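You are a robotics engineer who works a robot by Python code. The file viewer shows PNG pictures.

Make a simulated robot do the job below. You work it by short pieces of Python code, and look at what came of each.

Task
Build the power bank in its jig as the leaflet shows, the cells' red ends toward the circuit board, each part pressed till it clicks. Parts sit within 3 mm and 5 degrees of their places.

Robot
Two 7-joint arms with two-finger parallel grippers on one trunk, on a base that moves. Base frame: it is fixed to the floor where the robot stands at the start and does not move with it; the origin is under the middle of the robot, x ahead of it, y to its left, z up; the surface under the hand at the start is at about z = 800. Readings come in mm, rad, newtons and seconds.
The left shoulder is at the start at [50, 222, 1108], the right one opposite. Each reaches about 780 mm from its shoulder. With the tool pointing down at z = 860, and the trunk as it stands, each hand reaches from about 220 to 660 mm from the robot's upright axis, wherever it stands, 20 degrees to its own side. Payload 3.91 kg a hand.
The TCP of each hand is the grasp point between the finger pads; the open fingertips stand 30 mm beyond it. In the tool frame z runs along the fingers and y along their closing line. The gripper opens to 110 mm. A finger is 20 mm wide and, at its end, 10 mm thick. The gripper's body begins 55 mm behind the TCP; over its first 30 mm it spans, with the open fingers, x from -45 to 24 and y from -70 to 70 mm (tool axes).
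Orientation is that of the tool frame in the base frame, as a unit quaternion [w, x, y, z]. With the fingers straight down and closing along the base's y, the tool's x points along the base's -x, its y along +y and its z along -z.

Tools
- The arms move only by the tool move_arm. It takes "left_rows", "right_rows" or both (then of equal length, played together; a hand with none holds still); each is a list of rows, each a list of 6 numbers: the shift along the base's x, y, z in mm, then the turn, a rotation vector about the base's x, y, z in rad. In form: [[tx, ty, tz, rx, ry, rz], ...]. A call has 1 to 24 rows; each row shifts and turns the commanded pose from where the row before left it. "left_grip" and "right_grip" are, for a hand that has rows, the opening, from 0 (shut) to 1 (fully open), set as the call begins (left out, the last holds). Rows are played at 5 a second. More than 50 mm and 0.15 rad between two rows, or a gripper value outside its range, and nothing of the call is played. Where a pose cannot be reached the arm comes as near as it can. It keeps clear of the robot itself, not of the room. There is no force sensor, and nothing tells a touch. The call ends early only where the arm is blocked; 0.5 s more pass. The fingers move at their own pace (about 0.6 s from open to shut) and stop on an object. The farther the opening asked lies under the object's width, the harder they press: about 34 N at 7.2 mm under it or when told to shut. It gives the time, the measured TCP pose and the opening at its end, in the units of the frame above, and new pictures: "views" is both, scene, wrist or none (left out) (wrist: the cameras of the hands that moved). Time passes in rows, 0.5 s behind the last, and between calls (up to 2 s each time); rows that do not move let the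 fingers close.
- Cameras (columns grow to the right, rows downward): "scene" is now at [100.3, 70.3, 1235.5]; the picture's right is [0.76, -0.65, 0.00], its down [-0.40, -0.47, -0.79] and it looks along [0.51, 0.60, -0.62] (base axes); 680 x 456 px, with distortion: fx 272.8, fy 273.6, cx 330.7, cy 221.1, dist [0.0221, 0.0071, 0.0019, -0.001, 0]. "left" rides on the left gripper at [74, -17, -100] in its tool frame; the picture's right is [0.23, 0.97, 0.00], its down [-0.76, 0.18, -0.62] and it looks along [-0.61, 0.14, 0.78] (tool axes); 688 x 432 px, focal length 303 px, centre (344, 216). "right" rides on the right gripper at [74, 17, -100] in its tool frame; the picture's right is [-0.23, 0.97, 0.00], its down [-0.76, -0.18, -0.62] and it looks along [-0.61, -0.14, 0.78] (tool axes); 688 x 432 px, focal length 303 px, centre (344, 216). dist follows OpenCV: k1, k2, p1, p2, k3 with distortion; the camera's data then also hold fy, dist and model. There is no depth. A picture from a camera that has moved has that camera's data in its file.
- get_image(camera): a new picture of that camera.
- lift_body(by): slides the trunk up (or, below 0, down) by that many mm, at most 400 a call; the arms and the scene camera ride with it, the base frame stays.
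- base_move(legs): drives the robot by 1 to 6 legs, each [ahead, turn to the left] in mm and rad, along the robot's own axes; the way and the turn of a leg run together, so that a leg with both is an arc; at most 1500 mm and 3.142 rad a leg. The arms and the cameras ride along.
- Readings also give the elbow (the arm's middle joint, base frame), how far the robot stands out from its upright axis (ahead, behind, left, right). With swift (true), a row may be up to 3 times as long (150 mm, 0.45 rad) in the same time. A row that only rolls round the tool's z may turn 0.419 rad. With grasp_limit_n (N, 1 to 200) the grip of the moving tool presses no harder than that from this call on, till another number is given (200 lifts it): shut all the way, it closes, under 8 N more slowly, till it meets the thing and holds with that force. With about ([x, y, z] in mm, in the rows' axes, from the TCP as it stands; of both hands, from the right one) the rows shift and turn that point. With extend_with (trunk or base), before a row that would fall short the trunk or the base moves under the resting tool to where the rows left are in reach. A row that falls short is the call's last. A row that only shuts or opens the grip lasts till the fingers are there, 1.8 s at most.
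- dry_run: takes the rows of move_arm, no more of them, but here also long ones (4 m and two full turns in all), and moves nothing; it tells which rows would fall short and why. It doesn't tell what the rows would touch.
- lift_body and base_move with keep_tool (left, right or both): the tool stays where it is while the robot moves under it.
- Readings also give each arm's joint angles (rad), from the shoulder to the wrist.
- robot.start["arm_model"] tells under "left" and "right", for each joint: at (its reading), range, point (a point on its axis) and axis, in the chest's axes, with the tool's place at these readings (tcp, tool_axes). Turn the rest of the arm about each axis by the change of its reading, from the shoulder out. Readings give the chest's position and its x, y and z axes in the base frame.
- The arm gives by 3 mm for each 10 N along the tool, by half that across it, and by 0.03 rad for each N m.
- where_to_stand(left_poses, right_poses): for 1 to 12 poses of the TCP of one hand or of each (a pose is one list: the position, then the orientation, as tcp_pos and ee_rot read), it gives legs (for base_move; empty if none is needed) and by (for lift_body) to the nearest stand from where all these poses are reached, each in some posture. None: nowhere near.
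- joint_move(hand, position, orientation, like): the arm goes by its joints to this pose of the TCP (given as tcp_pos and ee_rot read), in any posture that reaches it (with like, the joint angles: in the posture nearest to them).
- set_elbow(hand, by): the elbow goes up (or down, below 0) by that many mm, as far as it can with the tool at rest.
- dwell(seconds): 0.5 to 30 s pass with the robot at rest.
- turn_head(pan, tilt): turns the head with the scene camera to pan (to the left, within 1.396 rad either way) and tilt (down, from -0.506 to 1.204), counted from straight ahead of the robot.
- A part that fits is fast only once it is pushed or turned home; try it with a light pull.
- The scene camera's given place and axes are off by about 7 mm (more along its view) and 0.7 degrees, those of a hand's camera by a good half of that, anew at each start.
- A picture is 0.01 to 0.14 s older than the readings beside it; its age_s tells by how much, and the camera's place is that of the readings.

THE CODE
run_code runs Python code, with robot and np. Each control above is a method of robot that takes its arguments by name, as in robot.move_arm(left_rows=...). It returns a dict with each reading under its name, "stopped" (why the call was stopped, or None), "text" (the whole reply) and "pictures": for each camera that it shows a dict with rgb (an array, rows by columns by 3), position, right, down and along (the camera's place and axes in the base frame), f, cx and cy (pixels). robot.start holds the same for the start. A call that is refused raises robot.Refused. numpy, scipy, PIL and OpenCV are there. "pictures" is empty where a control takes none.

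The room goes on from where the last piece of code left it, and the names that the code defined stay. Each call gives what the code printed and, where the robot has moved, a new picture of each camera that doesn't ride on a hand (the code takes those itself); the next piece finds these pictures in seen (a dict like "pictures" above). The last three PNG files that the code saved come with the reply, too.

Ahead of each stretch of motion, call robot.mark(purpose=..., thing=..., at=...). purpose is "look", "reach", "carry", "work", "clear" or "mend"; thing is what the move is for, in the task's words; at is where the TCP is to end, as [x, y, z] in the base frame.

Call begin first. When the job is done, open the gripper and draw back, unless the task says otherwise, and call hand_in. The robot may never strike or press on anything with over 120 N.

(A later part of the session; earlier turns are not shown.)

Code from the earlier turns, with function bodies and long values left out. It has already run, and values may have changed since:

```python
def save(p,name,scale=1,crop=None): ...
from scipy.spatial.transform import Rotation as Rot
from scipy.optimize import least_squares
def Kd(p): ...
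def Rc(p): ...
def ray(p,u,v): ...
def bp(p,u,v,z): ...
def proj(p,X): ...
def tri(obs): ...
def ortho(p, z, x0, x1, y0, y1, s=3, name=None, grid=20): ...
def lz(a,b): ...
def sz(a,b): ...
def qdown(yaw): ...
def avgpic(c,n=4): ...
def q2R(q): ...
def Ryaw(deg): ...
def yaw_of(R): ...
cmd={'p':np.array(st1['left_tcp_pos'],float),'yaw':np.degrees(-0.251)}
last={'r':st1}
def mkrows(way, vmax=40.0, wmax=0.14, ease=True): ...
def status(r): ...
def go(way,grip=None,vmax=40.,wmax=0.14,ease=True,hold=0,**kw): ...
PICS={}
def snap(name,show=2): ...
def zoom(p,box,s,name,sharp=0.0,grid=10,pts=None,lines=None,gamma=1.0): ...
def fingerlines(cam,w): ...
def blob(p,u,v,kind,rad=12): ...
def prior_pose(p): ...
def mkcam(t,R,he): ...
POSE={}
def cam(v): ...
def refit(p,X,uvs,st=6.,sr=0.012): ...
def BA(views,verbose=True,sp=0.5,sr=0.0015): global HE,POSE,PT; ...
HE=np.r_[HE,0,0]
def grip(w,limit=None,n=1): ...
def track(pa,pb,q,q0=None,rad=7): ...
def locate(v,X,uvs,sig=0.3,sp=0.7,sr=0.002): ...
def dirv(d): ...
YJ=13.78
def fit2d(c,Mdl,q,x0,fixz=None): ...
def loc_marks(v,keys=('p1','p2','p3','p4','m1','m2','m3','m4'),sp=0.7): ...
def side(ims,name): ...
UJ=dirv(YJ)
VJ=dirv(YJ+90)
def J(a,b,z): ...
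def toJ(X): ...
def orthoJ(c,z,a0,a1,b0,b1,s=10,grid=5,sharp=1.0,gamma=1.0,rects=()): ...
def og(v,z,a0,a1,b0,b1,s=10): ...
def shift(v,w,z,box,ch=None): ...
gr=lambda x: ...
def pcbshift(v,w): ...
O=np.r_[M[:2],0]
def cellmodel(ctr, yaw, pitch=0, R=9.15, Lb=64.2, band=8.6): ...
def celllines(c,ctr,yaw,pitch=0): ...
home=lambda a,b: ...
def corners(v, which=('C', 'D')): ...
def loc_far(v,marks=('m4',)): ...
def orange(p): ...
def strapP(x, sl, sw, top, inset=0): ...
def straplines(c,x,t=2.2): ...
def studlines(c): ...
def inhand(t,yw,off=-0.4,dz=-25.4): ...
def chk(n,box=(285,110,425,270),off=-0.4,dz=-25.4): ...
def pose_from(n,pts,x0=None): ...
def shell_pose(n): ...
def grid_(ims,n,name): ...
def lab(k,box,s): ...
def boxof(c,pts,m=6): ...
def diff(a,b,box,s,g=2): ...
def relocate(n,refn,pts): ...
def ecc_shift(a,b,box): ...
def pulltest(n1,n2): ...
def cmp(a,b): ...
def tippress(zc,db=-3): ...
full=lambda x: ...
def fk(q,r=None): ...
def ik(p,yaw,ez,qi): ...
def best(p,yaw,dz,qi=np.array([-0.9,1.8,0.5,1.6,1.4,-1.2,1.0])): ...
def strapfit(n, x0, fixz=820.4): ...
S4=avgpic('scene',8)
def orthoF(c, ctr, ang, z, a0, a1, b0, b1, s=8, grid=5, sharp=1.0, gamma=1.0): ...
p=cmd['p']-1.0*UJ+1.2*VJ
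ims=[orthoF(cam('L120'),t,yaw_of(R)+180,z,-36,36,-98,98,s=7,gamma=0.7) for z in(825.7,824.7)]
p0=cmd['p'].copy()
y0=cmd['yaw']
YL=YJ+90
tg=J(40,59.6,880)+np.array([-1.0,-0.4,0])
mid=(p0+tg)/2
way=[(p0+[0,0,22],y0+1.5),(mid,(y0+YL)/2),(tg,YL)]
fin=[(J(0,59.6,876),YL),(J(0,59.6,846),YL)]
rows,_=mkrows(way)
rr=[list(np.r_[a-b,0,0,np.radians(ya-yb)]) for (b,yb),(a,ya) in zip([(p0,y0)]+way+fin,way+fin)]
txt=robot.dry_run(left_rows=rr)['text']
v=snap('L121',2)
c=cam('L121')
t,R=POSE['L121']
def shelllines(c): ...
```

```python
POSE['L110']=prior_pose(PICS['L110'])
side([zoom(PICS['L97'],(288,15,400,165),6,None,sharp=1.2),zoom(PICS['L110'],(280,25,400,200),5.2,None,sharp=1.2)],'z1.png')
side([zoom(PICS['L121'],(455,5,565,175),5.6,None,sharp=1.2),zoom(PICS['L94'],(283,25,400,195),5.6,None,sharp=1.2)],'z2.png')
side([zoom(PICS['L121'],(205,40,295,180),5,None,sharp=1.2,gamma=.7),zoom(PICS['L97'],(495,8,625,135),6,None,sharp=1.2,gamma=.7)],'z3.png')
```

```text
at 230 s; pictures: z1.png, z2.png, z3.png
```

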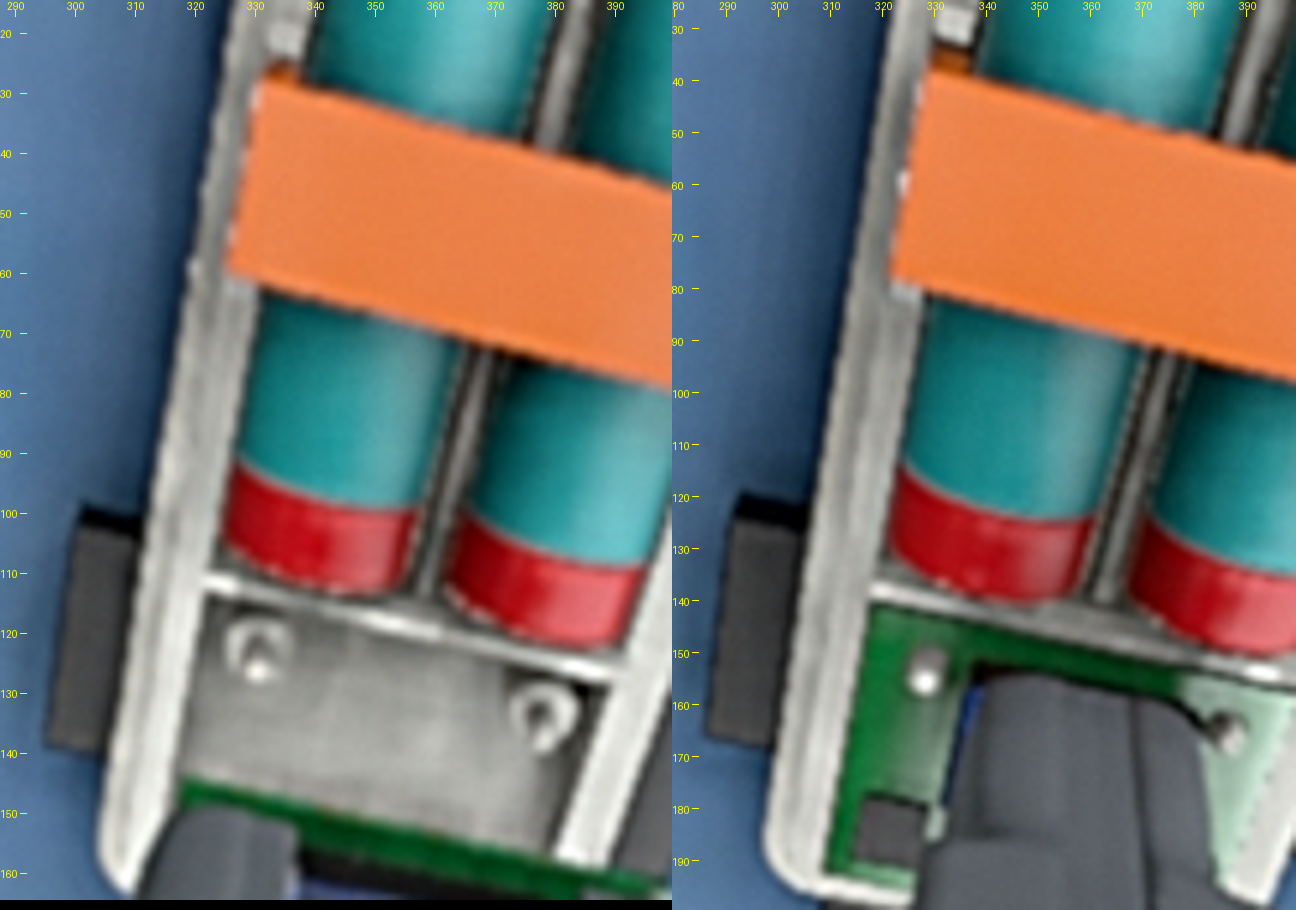

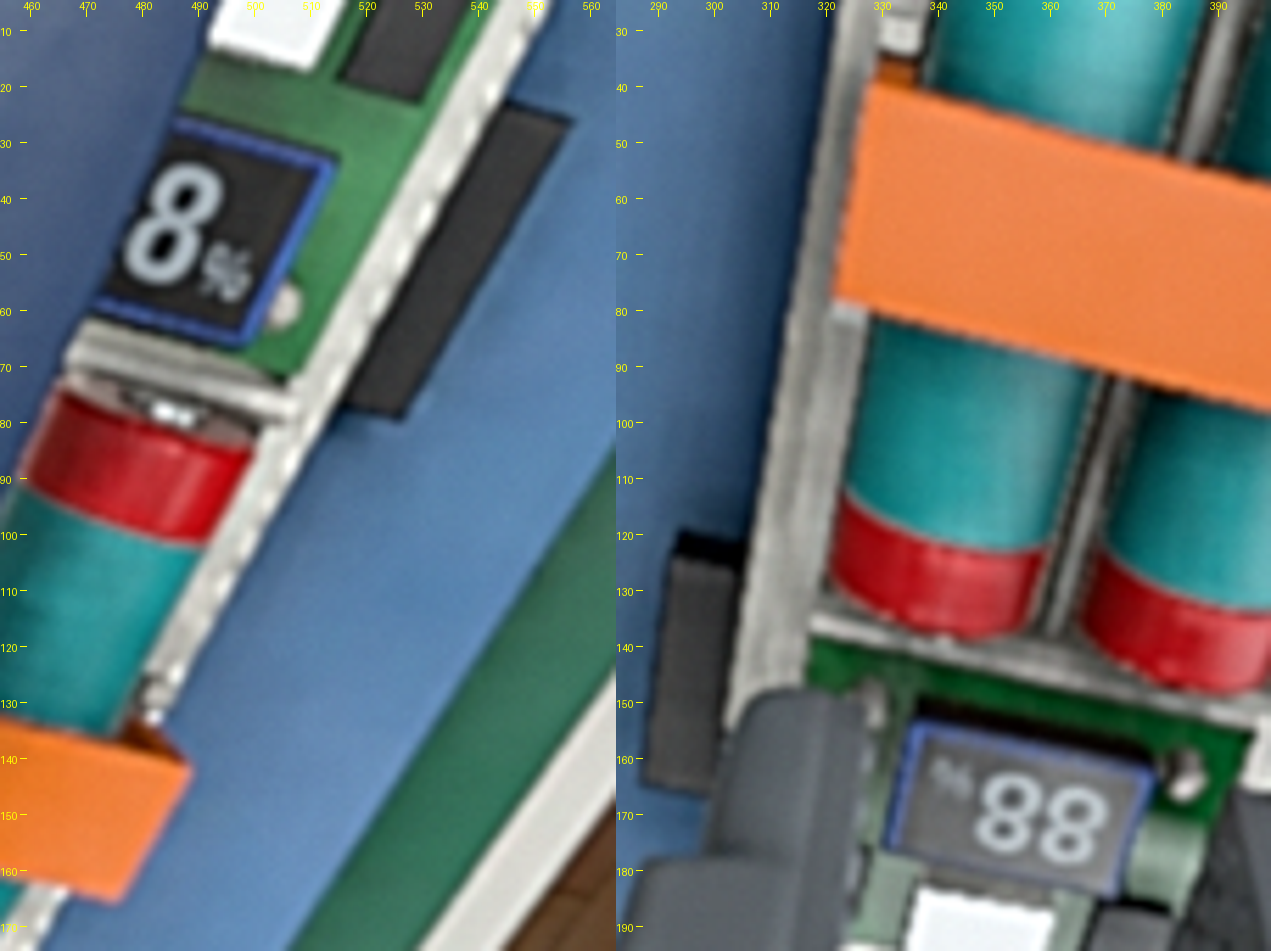

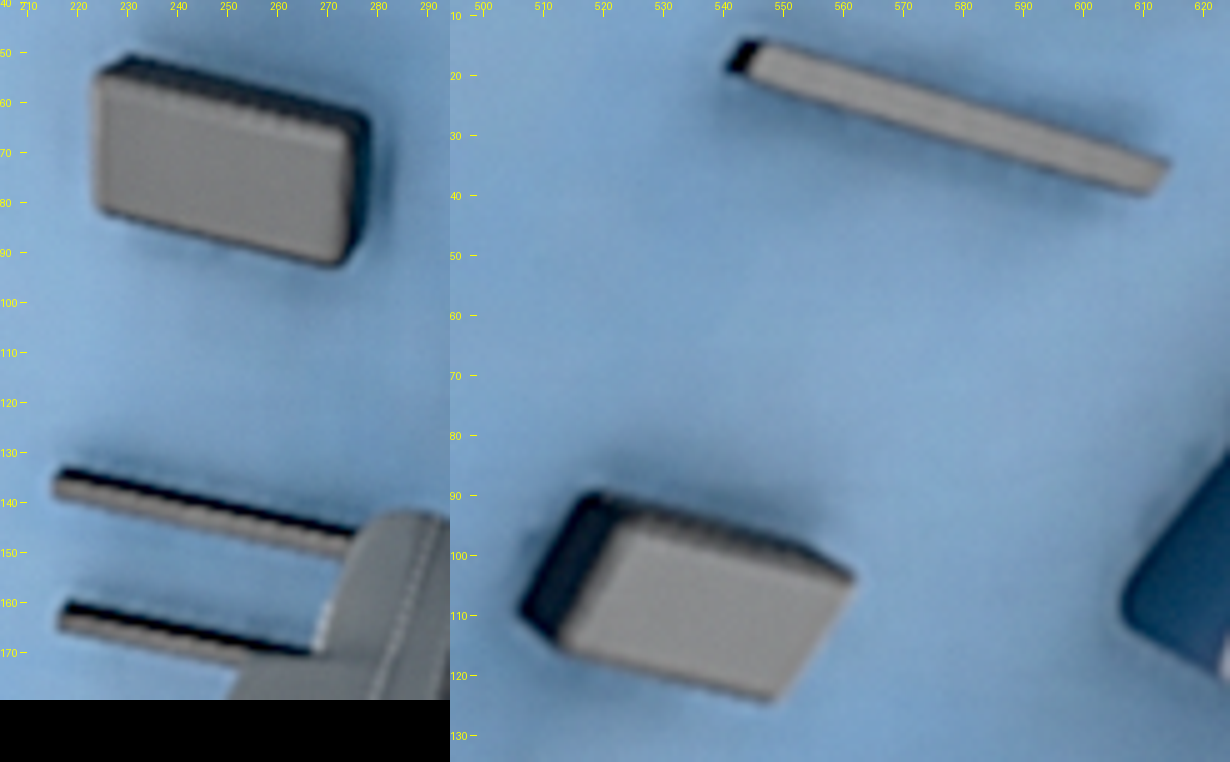

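```python
OB={'L110':{'A':(321.4,78.5),'B':(328.9,37.2),'pin1':(328.3,155.3),'pin2':(386.4,166.4),'s+':(291.6,124.1),'s-':(285.7,166.2),'c1':(328.7,178.9),'c2':(316.4,177.2)},
'L97':{'A':(325.2,60.3),'B':(330.8,27.8),'pin1':(330.3,126.3),'pin2':(377.7,137.5),'s+':(300.5,101.8),'s-':(294.7,138.7),'k-+':(523.7,94.5),'k++':(562.5,103.8),'k+-':(548.7,124.8),'k--':(512.2,116.2),'r+':(614.7,34.7),'r-':(610.8,40.3)},
'L121':{'A':(488.8,142.0),'B':(475.9,166.1),'pin1':(505.8,58.8),'s-':(557.4,25.9),'s+':(526.5,79.7),'c1':(514.5,19.5),'c2':(529.5,23.1),'d-':(515.4,32.5),'d+':(497.9,66.6),'k+-':(223.1,54.3),'k--':(274.9,65.5),'k-+':(273.5,93.5),'k++':(223.1,81.7),'r-':(215.1,135.5),'r+':(214.9,138.9)},
'L94':{'A':(321.3,77.7),'B':(328.4,38.4),'pin2':(383.8,165.0),'s+':(292.7,123.4),'s-':(287,164.1),'d+':(334.8,153.3),'d-':(329.8,175.9)}}
names=sorted({k for o in OB.values() for k in o}); views=list(OB); PR={v_:prior_pose(PICS[v_]) for v_ in views}
X0={k:tri([(cam(v_),*OB[v_][k]) for v_ in views if k in OB[v_]])[0] for k in names}
X0['pin1']=J(-14.5,0,826.5); X0['pin2']=J(14.5,0,826.5)
print(toJ(PT['pin1']),toJ(PT['pin2']))
def unpack(x):
    P={v_:(PR[v_][0]+x[6*i:6*i+3],Rot.from_rotvec(x[6*i+3:6*i+6])*PR[v_][1]) for i,v_ in enumerate(views)}
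    X={k:X0[k]+x[24+3*i:27+3*i] for i,k in enumerate(names)}; return P,X
def res(x):
    P,X=unpack(x); r=[]
    for i,v_ in enumerate(views):
        c=mkcam(*P[v_],HE)
        for k,q in OB[v_].items(): r+=list((proj(c,X[k])[0]-q)/0.45)
        r+=list(x[6*i:6*i+3]/0.9)+list(x[6*i+3:6*i+6]/0.0018)
    for k in('pin1','pin2'): r+=list((X[k]-X0[k])/[.15,.15,.3])
    r.append((toJ(X['A'])[0]+23.5)/.3); r.append((toJ(X['B'])[0]+23.5)/.3)
    return np.array(r)
s=least_squares(res,np.zeros(24+3*len(names)),loss='soft_l1'); P,XL=unpack(s.x)
for v_ in views: print(v_,toJ(P[v_][0]).round(2),'prior',toJ(PR[v_][0]).round(2),round(yaw_of(P[v_][1]),2),{k:(proj(mkcam(*P[v_],HE),XL[k])[0]-q).round(1).tolist() for k,q in OB[v_].items()})
for k in names: print(k,toJ(XL[k]).round(2))
POSE['L121']=P['L121']; print(np.degrees((P['L121'][1]*Ryaw(YL).inv()).as_rotvec()))
c=cam('L121'); zoom(c,(370,170,470,290),7,'z2.png',sharp=1,lines=shelllines(c))
```

```text
[-1.4450e+01 -1.3000e-01  8.2673e+02] [1.4530e+01 5.0000e-02 8.2616e+02]
L110 [-2.7000e-01 -5.3700e+00  8.6135e+02] prior [-3.0000e-01 -5.7400e+00  8.6054e+02] -76.5 {'A': [0.2, -0.7], 'B': [-0.2, -0.1], 'pin1': [-0.3, -0.2], 'pin2': [-0.2, 0.5], 's+': [0.1, 0.7], 's-': [0.1, 0.4], 'c1': [0.4, -0.2], 'c2': [-0.0, 0.0]}
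L97 [ 6.7000e-01 -3.6400e+00  8.9948e+02] prior [ 7.0000e-01 -3.6800e+00  8.9957e+02] -76.37 {'A': [0.1, 0.1], 'B': [0.3, -0.1], 'pin1': [-0.3, 0.5], 'pin2': [0.3, -0.1], 's+': [-0.3, -0.0], 's-': [-0.1, -0.3], 'k-+': [0.1, -0.0], 'k++': [0.3, -0.0], 'k+-': [0.2, -0.0], 'k--': [-0.5, 0.1], 'r+': [-0.2, -0.0], 'r-': [-0.1, -0.0]}
L121 [ 39.79  59.65 880.98] prior [ 39.99  58.23 880.5 ] 103.79 {'A': [0.5, -0.1], 'B': [-0.2, 0.1], 'pin1': [-0.2, 0.2], 's-': [-0.2, -0.0], 's+': [-0.6, 0.1], 'c1': [0.3, -0.0], 'c2': [-0.0, 0.0], 'd-': [0.0, -0.0], 'd+': [0.6, -0.1], 'k+-': [0.1, -0.1], 'k--': [-0.3, 0.2], 'k-+': [0.1, -0.1], 'k++': [0.3, -0.2], 'r-': [-0.1, 0.1], 'r+': [-0.2, 0.2]}
L94 [ 2.6000e-01 -4.0800e+00  8.6565e+02] prior [-2.3000e-01 -3.6400e+00  8.6582e+02] -76.33 {'A': [0.0, 0.2], 'B': [-0.1, 0.3], 'pin2': [0.3, -0.1], 's+': [-0.3, -0.1], 's-': [-0.4, 0.0], 'd+': [0.8, -0.3], 'd-': [0.0, -0.0]}
A [-23.32  35.01 833.76]
B [-23.22  48.95 834.03]
c1 [-11.29 -14.29 823.81]
c2 [-17.77 -14.51 824.4 ]
d+ [-10.89   3.01 830.85]
d- [-11.09 -10.18 830.29]
k++ [110.83  40.53 820.89]
k+- [110.61  28.12 821.19]
k-+ [ 86.18  40.28 821.72]
k-- [ 86.97  27.68 820.85]
pin1 [-1.442e+01 -3.000e-02  8.265e+02]
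pin2 [1.4420e+01 1.0000e-02 8.2641e+02]
r+ [118.29  75.93 814.59]
r- [117.79  73.34 815.25]
s+ [-33.89   6.85 816.78]
s- [-34.27 -16.45 816.65]
[ 0.03938492 -0.08487359  0.01217905]
at 230 s; pictures: z2.png
```

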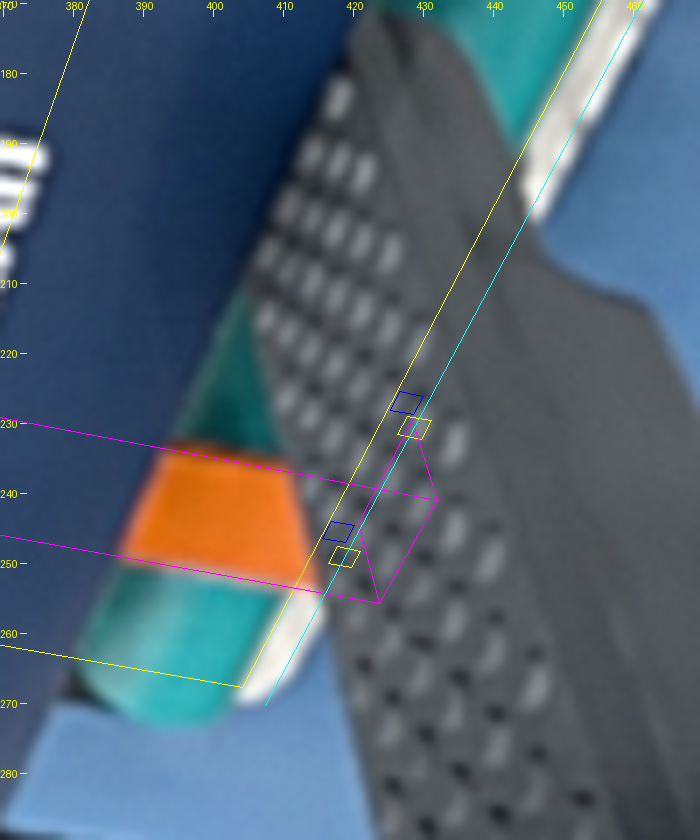

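```python
for v_ in views: POSE[v_]=P[v_]
c=cam('L119')
def sl(c,z,b1=41.6): return straplines(c,np.r_[J(0,b1,z),YJ,47,14,z-820.7])+straplines(c,np.r_[J(0,113.3,z),YJ,47,14,z-820.7])+studlines(c)
zoom(c,(0,95,120,285),5.5,'z1.png',sharp=1,lines=sl(c,832))
c=cam('L97'); a1=zoom(c,(315,15,440,95),6,None,sharp=1,lines=sl(c,832))
c=cam('L118'); a2=zoom(c,(270,235,380,295),6,None,sharp=1,lines=sl(c,832))
side([a1,a2],'z2.png')
c=cam('L121'); zoom(c,(420,115,500,175),10,'z3.png',sharp=1,lines=sl(c,832))
```

```text
at 230 s; pictures: z1.png, z2.png, z3.png
```

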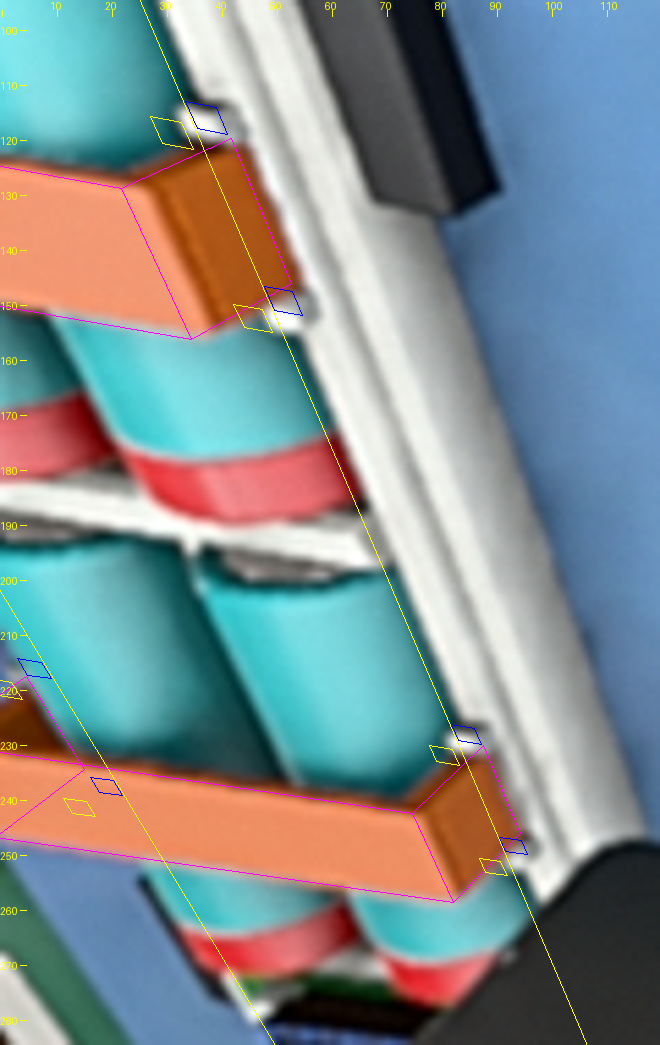

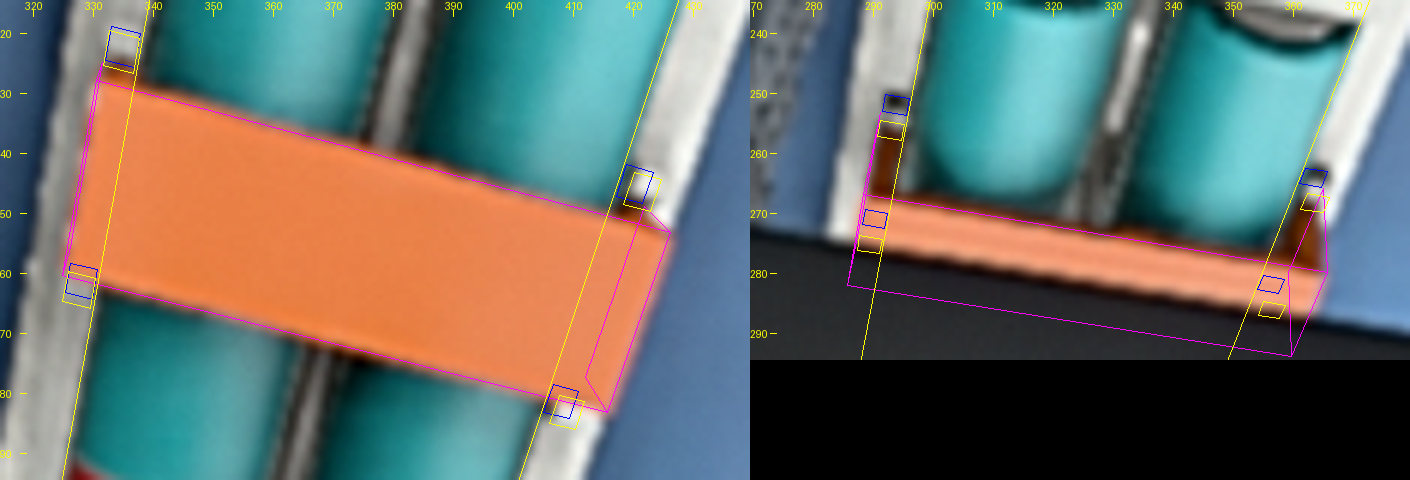

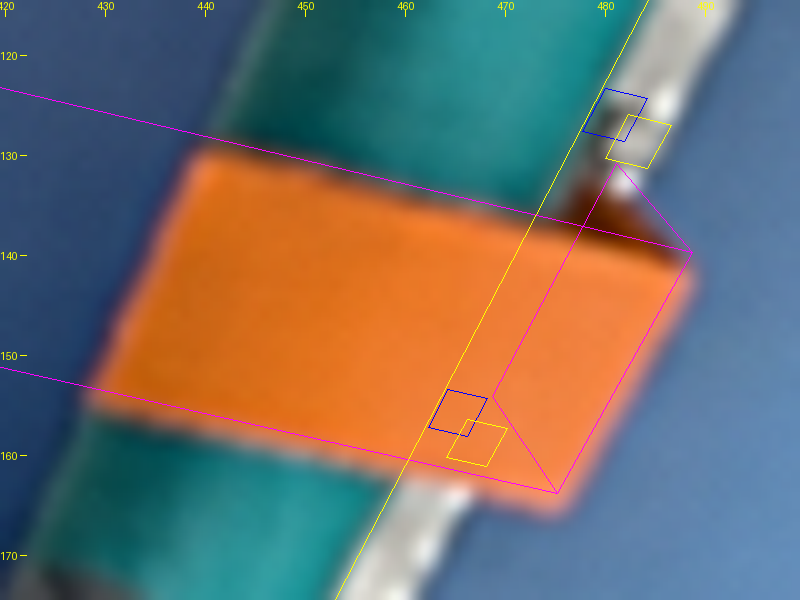

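```python
p=cmd['p']-39.6*UJ+0.1*VJ; q=(cmd['p']+p)/2; q[2]=878; p[2]=871
go([(q,cmd['yaw']),(p+[0,0,3],cmd['yaw']),(p,cmd['yaw'])],vmax=12)
v=snap('L122',2)
POSE['L122']=prior_pose(v); c=cam('L122'); print(toJ(POSE['L122'][0]),yaw_of(POSE['L122'][1]))
ks=['k++','k+-','k-+','k--','r+','r-']
zoom(c,(100,30,230,190),6,'z1.png',sharp=1.2,gamma=.7,pts=proj(c,[XL[k] for k in ks]))
zoom(c,(350,0,530,110),7,'z2.png',sharp=1.2,gamma=.6,pts=proj(c,[XL[k] for k in('s+','s-','d+','d-')]))
```

```text
t 230.9 cmd [397.5 485.8 871. ] 103.8 | tcp [398.7 485.7 871.8] err [ 1.2 -0.1  0.8] roterr deg [-0.   -0.    0.03] grip 53.2 stopped None
   q [-0.511, 1.513, 0.559, 2.32, 1.564, -1.639, 2.779] elbow [219.6, 713.1, 1043.4] chest z 1056.8
[1.6000e-01 5.9540e+01 8.7215e+02] 103.71177426051531
at 231 s; pictures: scene, L122.png, z1.png, z2.png
```

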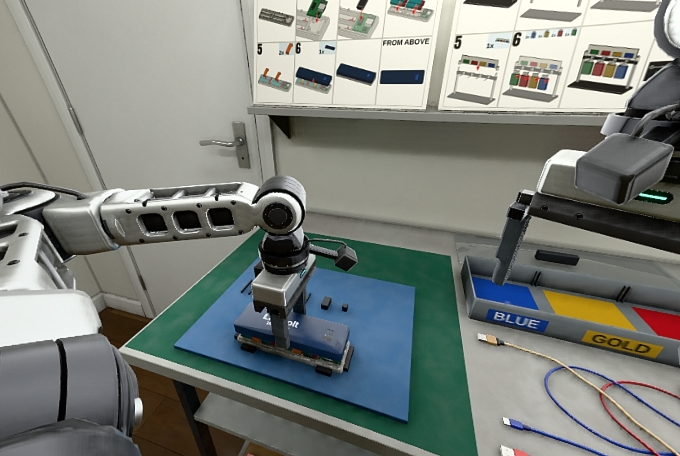

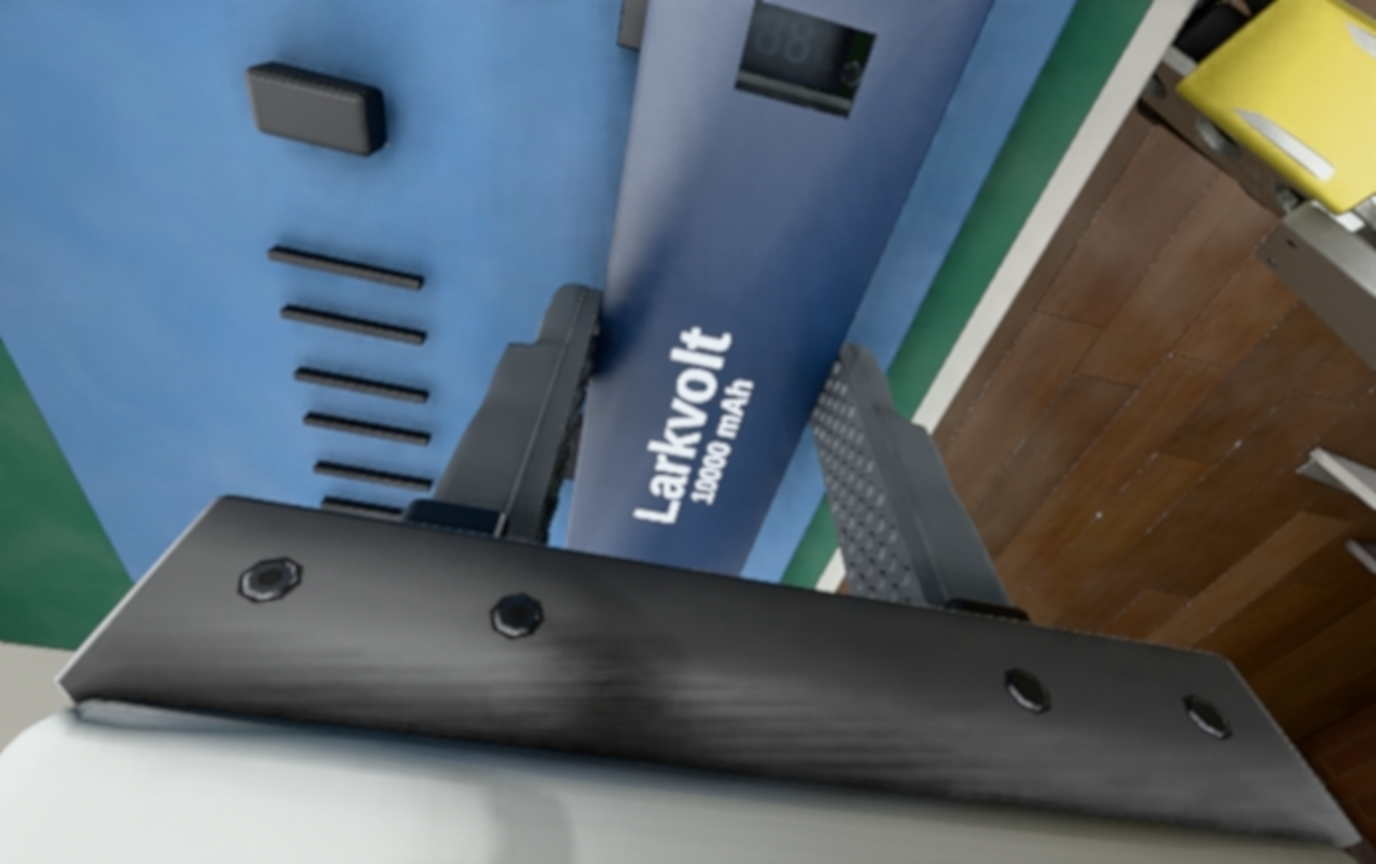

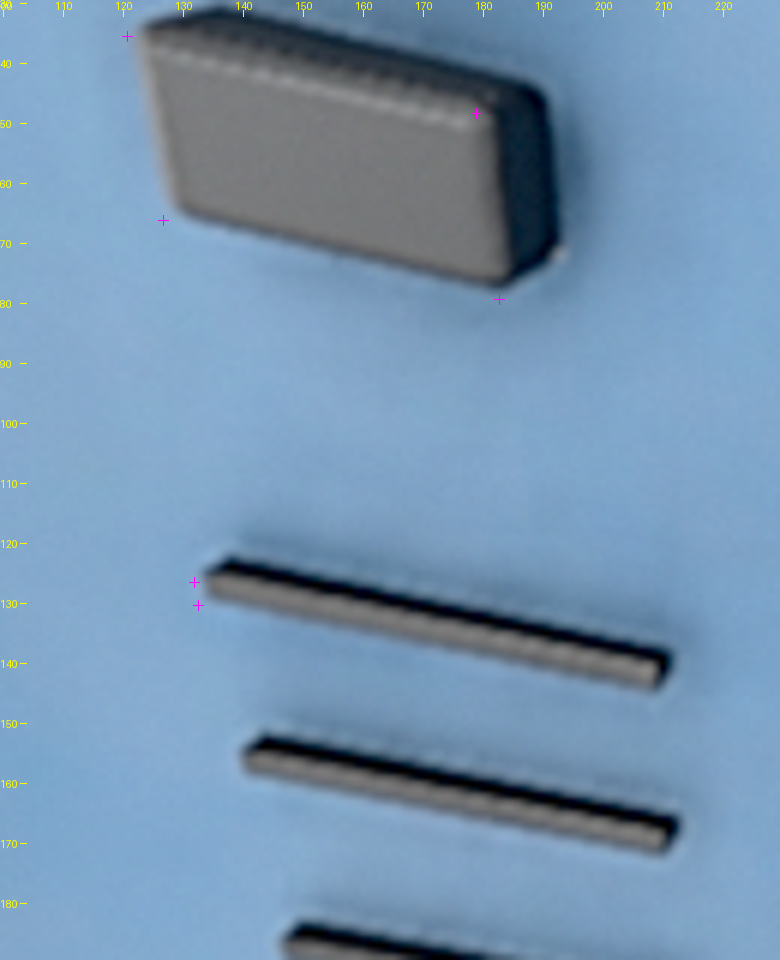

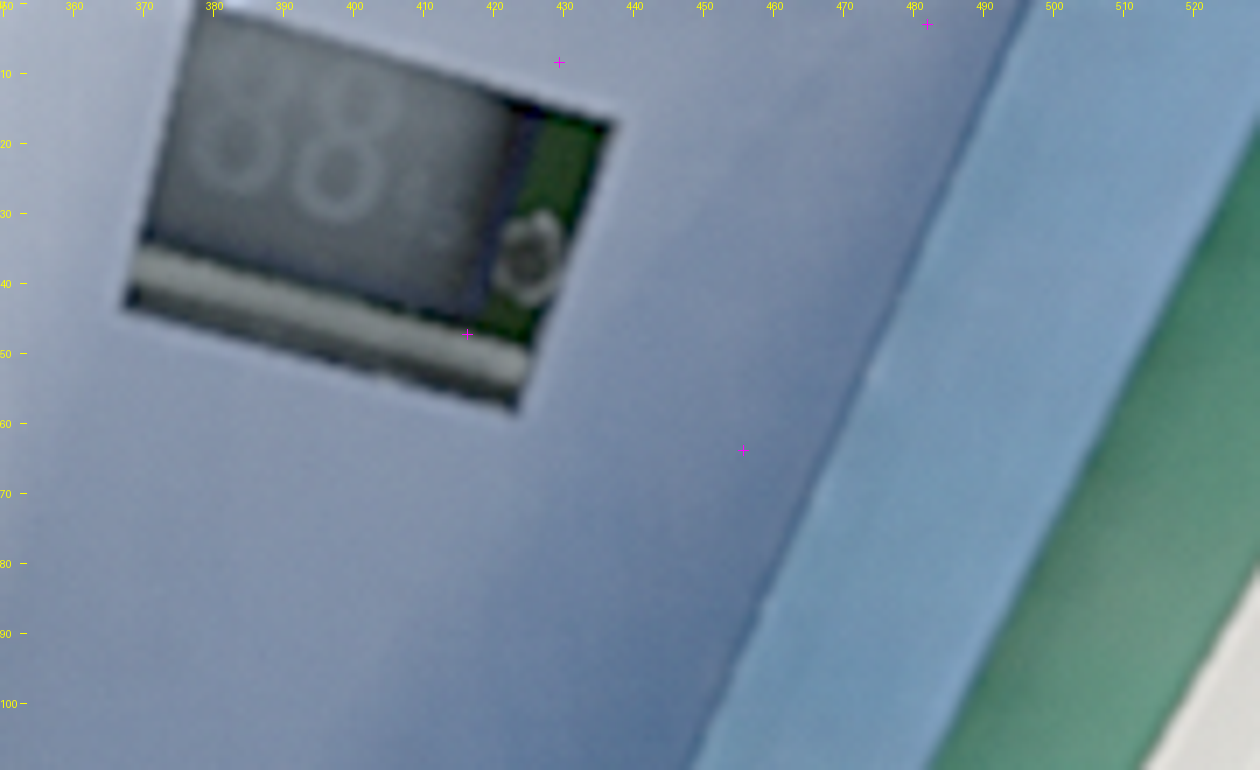

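```python
ob={'k+-':(122.8,34.0),'k--':(181.8,47.0),'k-+':(184.3,77.8),'k++':(128.2,64.5),'r-':(133.4,124.8),'r+':(133.9,128.7),'pin1':(424.8,36.2),'d+':(417.8,45.3)}
e=locate('L122',[XL[k] for k in ob],list(ob.values()),0.45,sp=1.0); print(e.round(1).tolist()); t,R=POSE['L122']; print(toJ(t).round(2),yaw_of(R))
c=cam('L122')
# window corners in the shell frame
wq=[(437.9,16.6),(423.5,58.8),(366.6,43.8)]
for z in(t[2]-20.7,): print([toJ(bp(c,*q,z)).round(2).tolist() for q in wq])
orthoF(c,O,YJ+90,t[2]-20.7,-36,36,-20,135,s=8,gamma=0.8).save('z1.png')
```

```text
L122 tcp [398.52 486.75 873.34] -cmd [0.97 0.92 2.34] roterr [-0.05 -0.02 -0.12] shift [0.16 0.73 1.19] rms 0.57
[[-0.1, -0.1], [-1.2, -0.4], [0.1, -0.2], [0.4, 0.1], [0.1, 0.2], [0.3, 0.2], [1.2, 1.0], [-0.8, -0.2]]
[4.9000e-01 6.0220e+01 8.7334e+02] 103.65553178604239
[[-9.54, -8.41, 852.64], [-9.7, 4.17, 852.64], [10.76, 4.17, 852.64]]
at 231 s; pictures: z1.png
```

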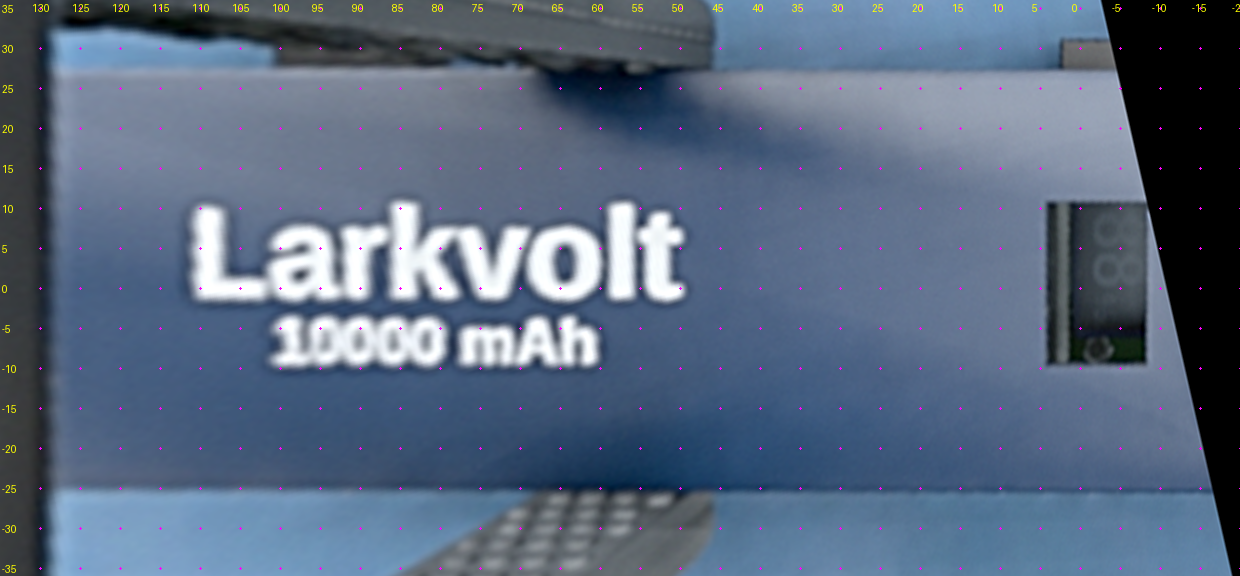

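```python
p=cmd['p']-0.65*UJ-0.75*VJ; q=p.copy(); q[2]=867; p[2]=857
go([(q,cmd['yaw']+0.1),(p,cmd['yaw']+0.1)],vmax=3.5)
v=snap('L123',0)
ob0=dict(ob); c122=cam('L122')
ex=[(209.5,141.5,815),(141,155,815),(210.5,169,815),(147.5,186,815),(212.5,198,815),(152,209,815),(213.5,219,815),(309,22,816.5),(190,44,809.5)]
XF=[XL[k] for k in('k+-','k-+','k++')]+[bp(c122,133.9,126.5,815)]+[bp(c122,*e_) for e_ in ex]
QF=proj(c122,XF)
def locF(n):
    POSE[n]=prior_pose(PICS[n]); q2=track(PICS['L122'],PICS[n],QF,proj(cam(n),XF),rad=6)
    e=locate(n,XF,q2,0.35,sp=1.2); t,R=POSE[n]; print(np.abs(e).max(1).round(1),toJ(t).round(2),round(yaw_of(R),2),'in hand',ecc_shift('L122',n,(315,160,380,255)).round(2))
    c=cam(n); return zoom(c,(355,0,455,70),7,None,sharp=1.2,gamma=.5,pts=proj(c,[XL[k] for k in('pin1','d+','d-')]))
locF('L123').save('z1.png')
```

```text
t 232.4 cmd [397.1 484.9 857. ] 103.9 | tcp [397.8 484.1 857.6] err [ 0.7 -0.8  0.6] roterr deg [-0.16 -0.02 -0.07] grip 53.2 stopped None
   q [-0.536, 1.513, 0.524, 2.321, 1.524, -1.593, 2.78] elbow [218.4, 712.3, 1040.0] chest z 1056.8
L123 tcp [398.02 485.76 859.2 ] -cmd [0.93 0.81 2.2 ] roterr [-0.06 -0.09 -0.2 ] shift [-0.38  0.56  2.06] rms 0.16
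[0.1 0.2 0.4 0.1 0.1 0.1 0.3 0.1 0.1 0.1 0.1 0.  0.5] [-2.200e-01  5.937e+01  8.592e+02] 103.68 in hand [-0.03 -0.03]
at 232 s; pictures: scene, z1.png
```

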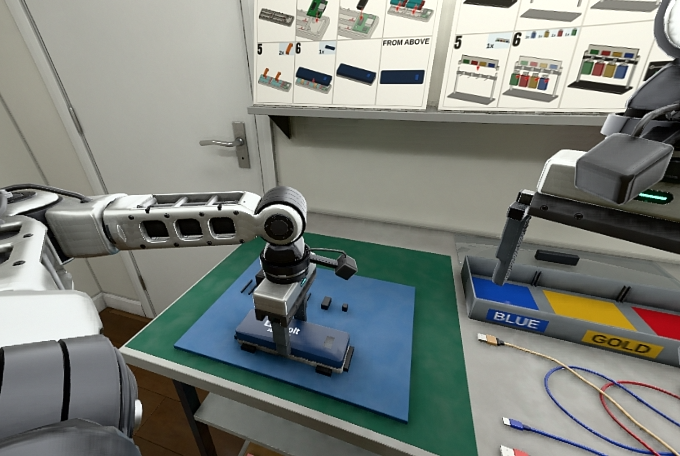

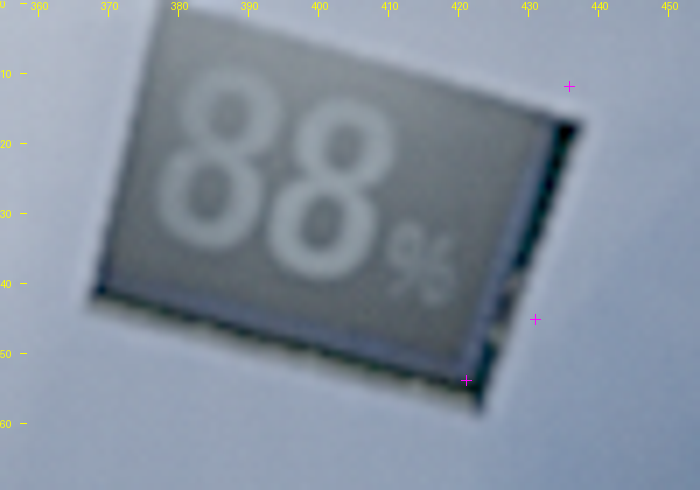

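```python
p=cmd['p']+0.1*VJ; p[2]=851
go([(p,cmd['yaw']+0.1)],vmax=1.6)
v=snap('L124',0)
locF('L124').save('z1.png')
S5_=avgpic('scene',8); zoom(S5_,(225,305,365,385),9,'z2.png',sharp=1.2,gamma=0.7)
```

```text
t 233.4 cmd [397.1 485.  851. ] 104.0 | tcp [400.  484.  855.1] err [ 2.9 -1.   4.1] roterr deg [-0.14 -0.18 -0.33] grip 53.2 stopped None
   q [-0.539, 1.513, 0.515, 2.32, 1.518, -1.583, 2.779] elbow [218.5, 708.4, 1040.0] chest z 1057.0
L124 tcp [398.27 485.41 857.22] -cmd [1.2  0.37 6.22] roterr [-0.2  -0.18 -0.32] shift [-1.47  1.45  2.12] rms 0.16
[0.3 0.3 0.  0.  0.1 0.1 0.2 0.1 0.1 0.1 0.1 0.2 0.5] [-7.0000e-02  5.8970e+01  8.5722e+02] 103.66 in hand [-0.03 -0.02]
at 233 s; pictures: scene, z1.png, z2.png
```

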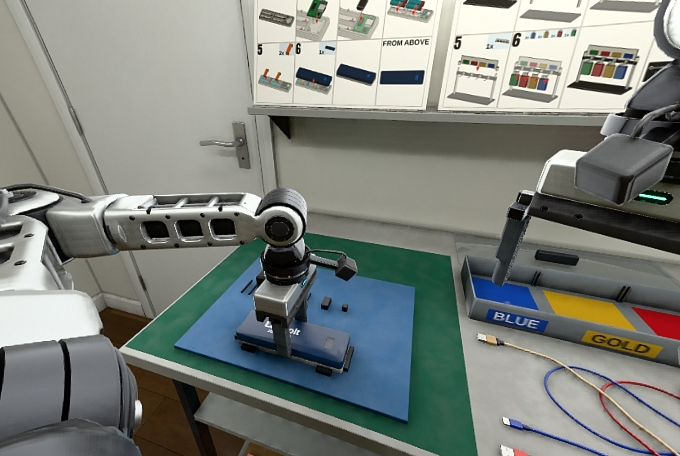

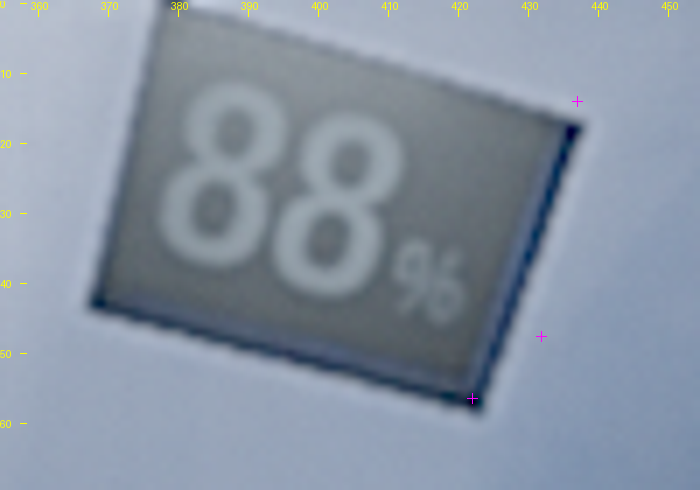

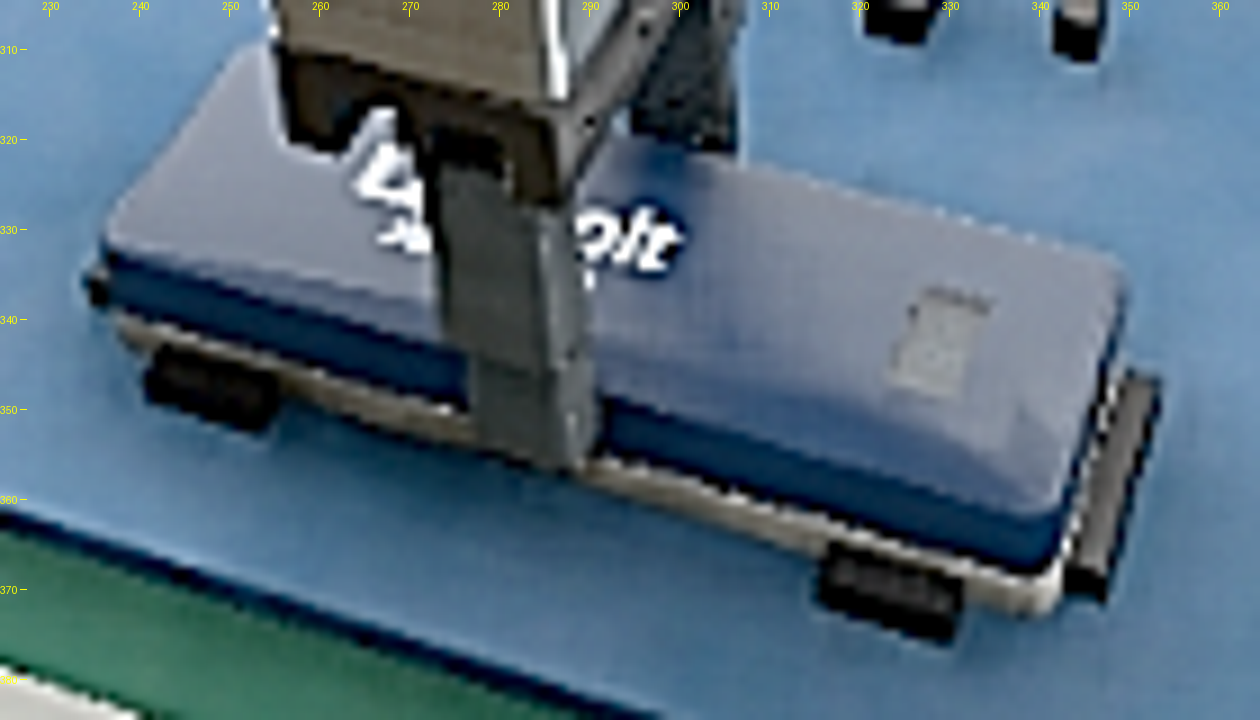

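```python
p=cmd['p'].copy()+0.2*VJ; p[2]=845.2
robot.mark(purpose='work',thing='lid',at=[p[0],p[1],853])
go([(p,cmd['yaw'])],vmax=1.6,hold=1,grasp_limit_n=45,grip=0)
v=snap('L125',0)
locF('L125').save('z1.png')
S6_=avgpic('scene',8); grid_([zoom(s_,(225,305,365,385),8,None,sharp=1.2,gamma=0.7) for s_ in(S5_,S6_)],1,'z2.png')
```

```text
t 234.5 cmd [397.  485.2 845.2] 104.0 | tcp [400.  483.9 854.9] err [ 3.  -1.3  9.7] roterr deg [ 0.04 -0.32 -0.42] grip 53.2 stopped None
   q [-0.539, 1.515, 0.511, 2.316, 1.517, -1.58, 2.777] elbow [218.5, 708.4, 1040.0] chest z 1057.1
L125 tcp [398.24 485.42 856.85] -cmd [ 1.21  0.19 11.65] roterr [-0.09 -0.24 -0.4 ] shift [-1.54  1.51  1.94] rms 0.23
[0.1 0.1 0.3 0.2 0.3 0.2 0.3 0.2 0.1 0.2 0.5 0.3 0.6] [-1.0000e-01  5.8990e+01  8.5685e+02] 103.58 in hand [-0.03  0.03]
at 235 s; pictures: scene, z1.png, z2.png
```

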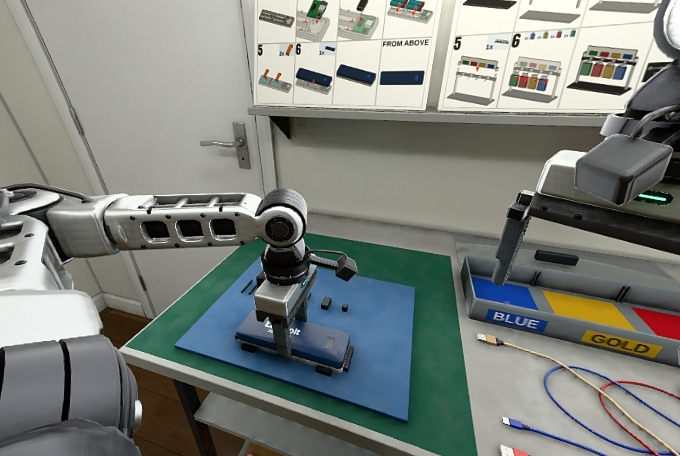

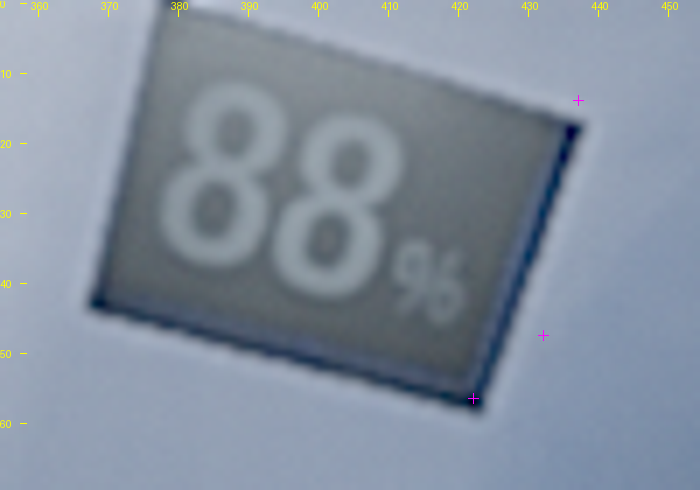

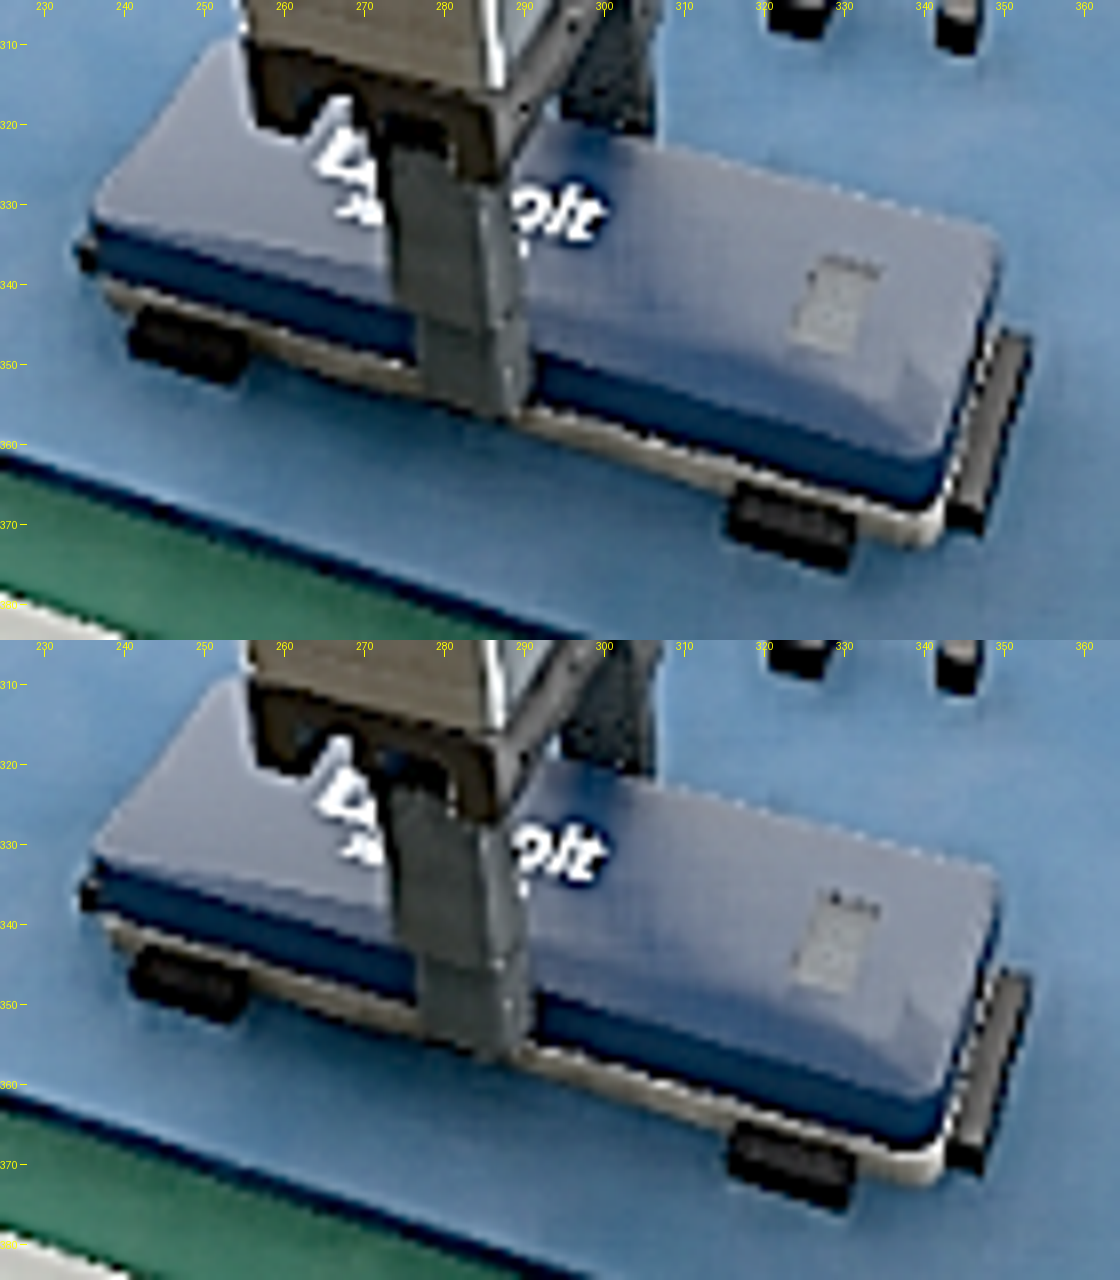

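```python
S6_=avgpic('scene',16)
PICS['S4']=S4; PICS['S6']=S6_
for r_ in[(312,362,336,378),(238,343,258,355),(346,343,358,372),(316,292,352,314),(170,338,190,356),(395,410,420,428)]:
    print(r_,ecc_shift('S4','S6',r_).round(2))
print(S4['position'],S6_['position'])
grid_([zoom(s_,(285,340,360,380),18,None,sharp=0.6,gamma=1.0,grid=5) for s_ in(S4,S6_)],1,'z2.png')
from scipy.ndimage import map_coordinates as mc
def prof(S_,x0,x1,y0,slope):
    g=S_['rgb'].astype(float); xs=np.arange(x0,x1,.5); ds=np.arange(-10,8.1,.5)
    return np.array([[mc(g[...,k],[y0+slope*(xs-x0)+d,xs],order=1).mean() for k in(0,2)] for d in ds]),ds
c_=S4; q=proj(c_,[J(-26.6,30,818.3),J(-26.6,-20,818.3),J(-26.6,30,820.7),J(-26.6,30,809.3),J(-24,30,820.7)]); print(q)
sl_=(q[1,1]-q[0,1])/(q[1,0]-q[0,0])
a,ds=prof(S4,300,314,360,sl_); b,_=prof(S6_,300,314,360,sl_)
for d,x,y in zip(ds,a,b): print(d,x.round(0),y.round(0))
```

```text
(312, 362, 336, 378) [  3.54 -11.1 ]
(238, 343, 258, 355) [ 0.4  -0.13]
(346, 343, 358, 372) [-2.29 -1.06]
(316, 292, 352, 314) [0.04 0.22]
(170, 338, 190, 356) [0.59 0.16]
(395, 410, 420, 428) [-0.37 -0.49]
[ 154.1  264.4 1202.5] [ 152.7  263.6 1203.2]
[[304.49343585 355.81200302]
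 [334.90370625 364.82775889]
 [304.43116909 354.76827545]
 [304.72402157 359.68268724]
 [305.07323498 353.35036026]]
-10.0 [38. 60.] [25. 73.]
-9.5 [37. 56.] [17. 64.]
-9.0 [38. 52.] [ 9. 54.]
-8.5 [43. 52.] [ 5. 48.]
-8.0 [62. 66.] [ 3. 45.]
-7.5 [94. 94.] [ 3. 44.]
-7.0 [127. 124.] [ 3. 43.]
-6.5 [145. 140.] [ 3. 42.]
-6.0 [146. 141.] [ 3. 40.]
-5.5 [136. 130.] [ 3. 38.]
-5.0 [120. 114.] [ 3. 36.]
-4.5 [113. 107.] [ 3. 33.]
-4.0 [124. 119.] [ 3. 29.]
-3.5 [143. 138.] [ 9. 29.]
-3.0 [151. 146.] [29. 44.]
-2.5 [141. 137.] [60. 69.]
-2.0 [119. 115.] [80. 83.]
-1.5 [96. 93.] [78. 78.]
-1.0 [83. 80.] [70. 68.]
-0.5 [75. 74.] [64. 62.]
0.0 [68. 70.] [60. 60.]
0.5 [60. 67.] [55. 58.]
1.0 [51. 66.] [45. 55.]
1.5 [43. 67.] [33. 51.]
2.0 [38. 72.] [24. 49.]
2.5 [37. 79.] [19. 52.]
3.0 [38. 85.] [18. 57.]
3.5 [38. 90.] [18. 61.]
4.0 [39. 93.] [18. 63.]
4.5 [40. 95.] [19. 65.]
5.0 [42. 97.] [19. 66.]
5.5 [ 44. 100.] [20. 68.]
6.0 [ 46. 102.] [22. 70.]
6.5 [ 48. 105.] [23. 72.]
7.0 [ 50. 108.] [25. 74.]
7.5 [ 52. 110.] [27. 77.]
8.0 [ 53. 112.] [29. 80.]
at 235 s; pictures: z2.png
```

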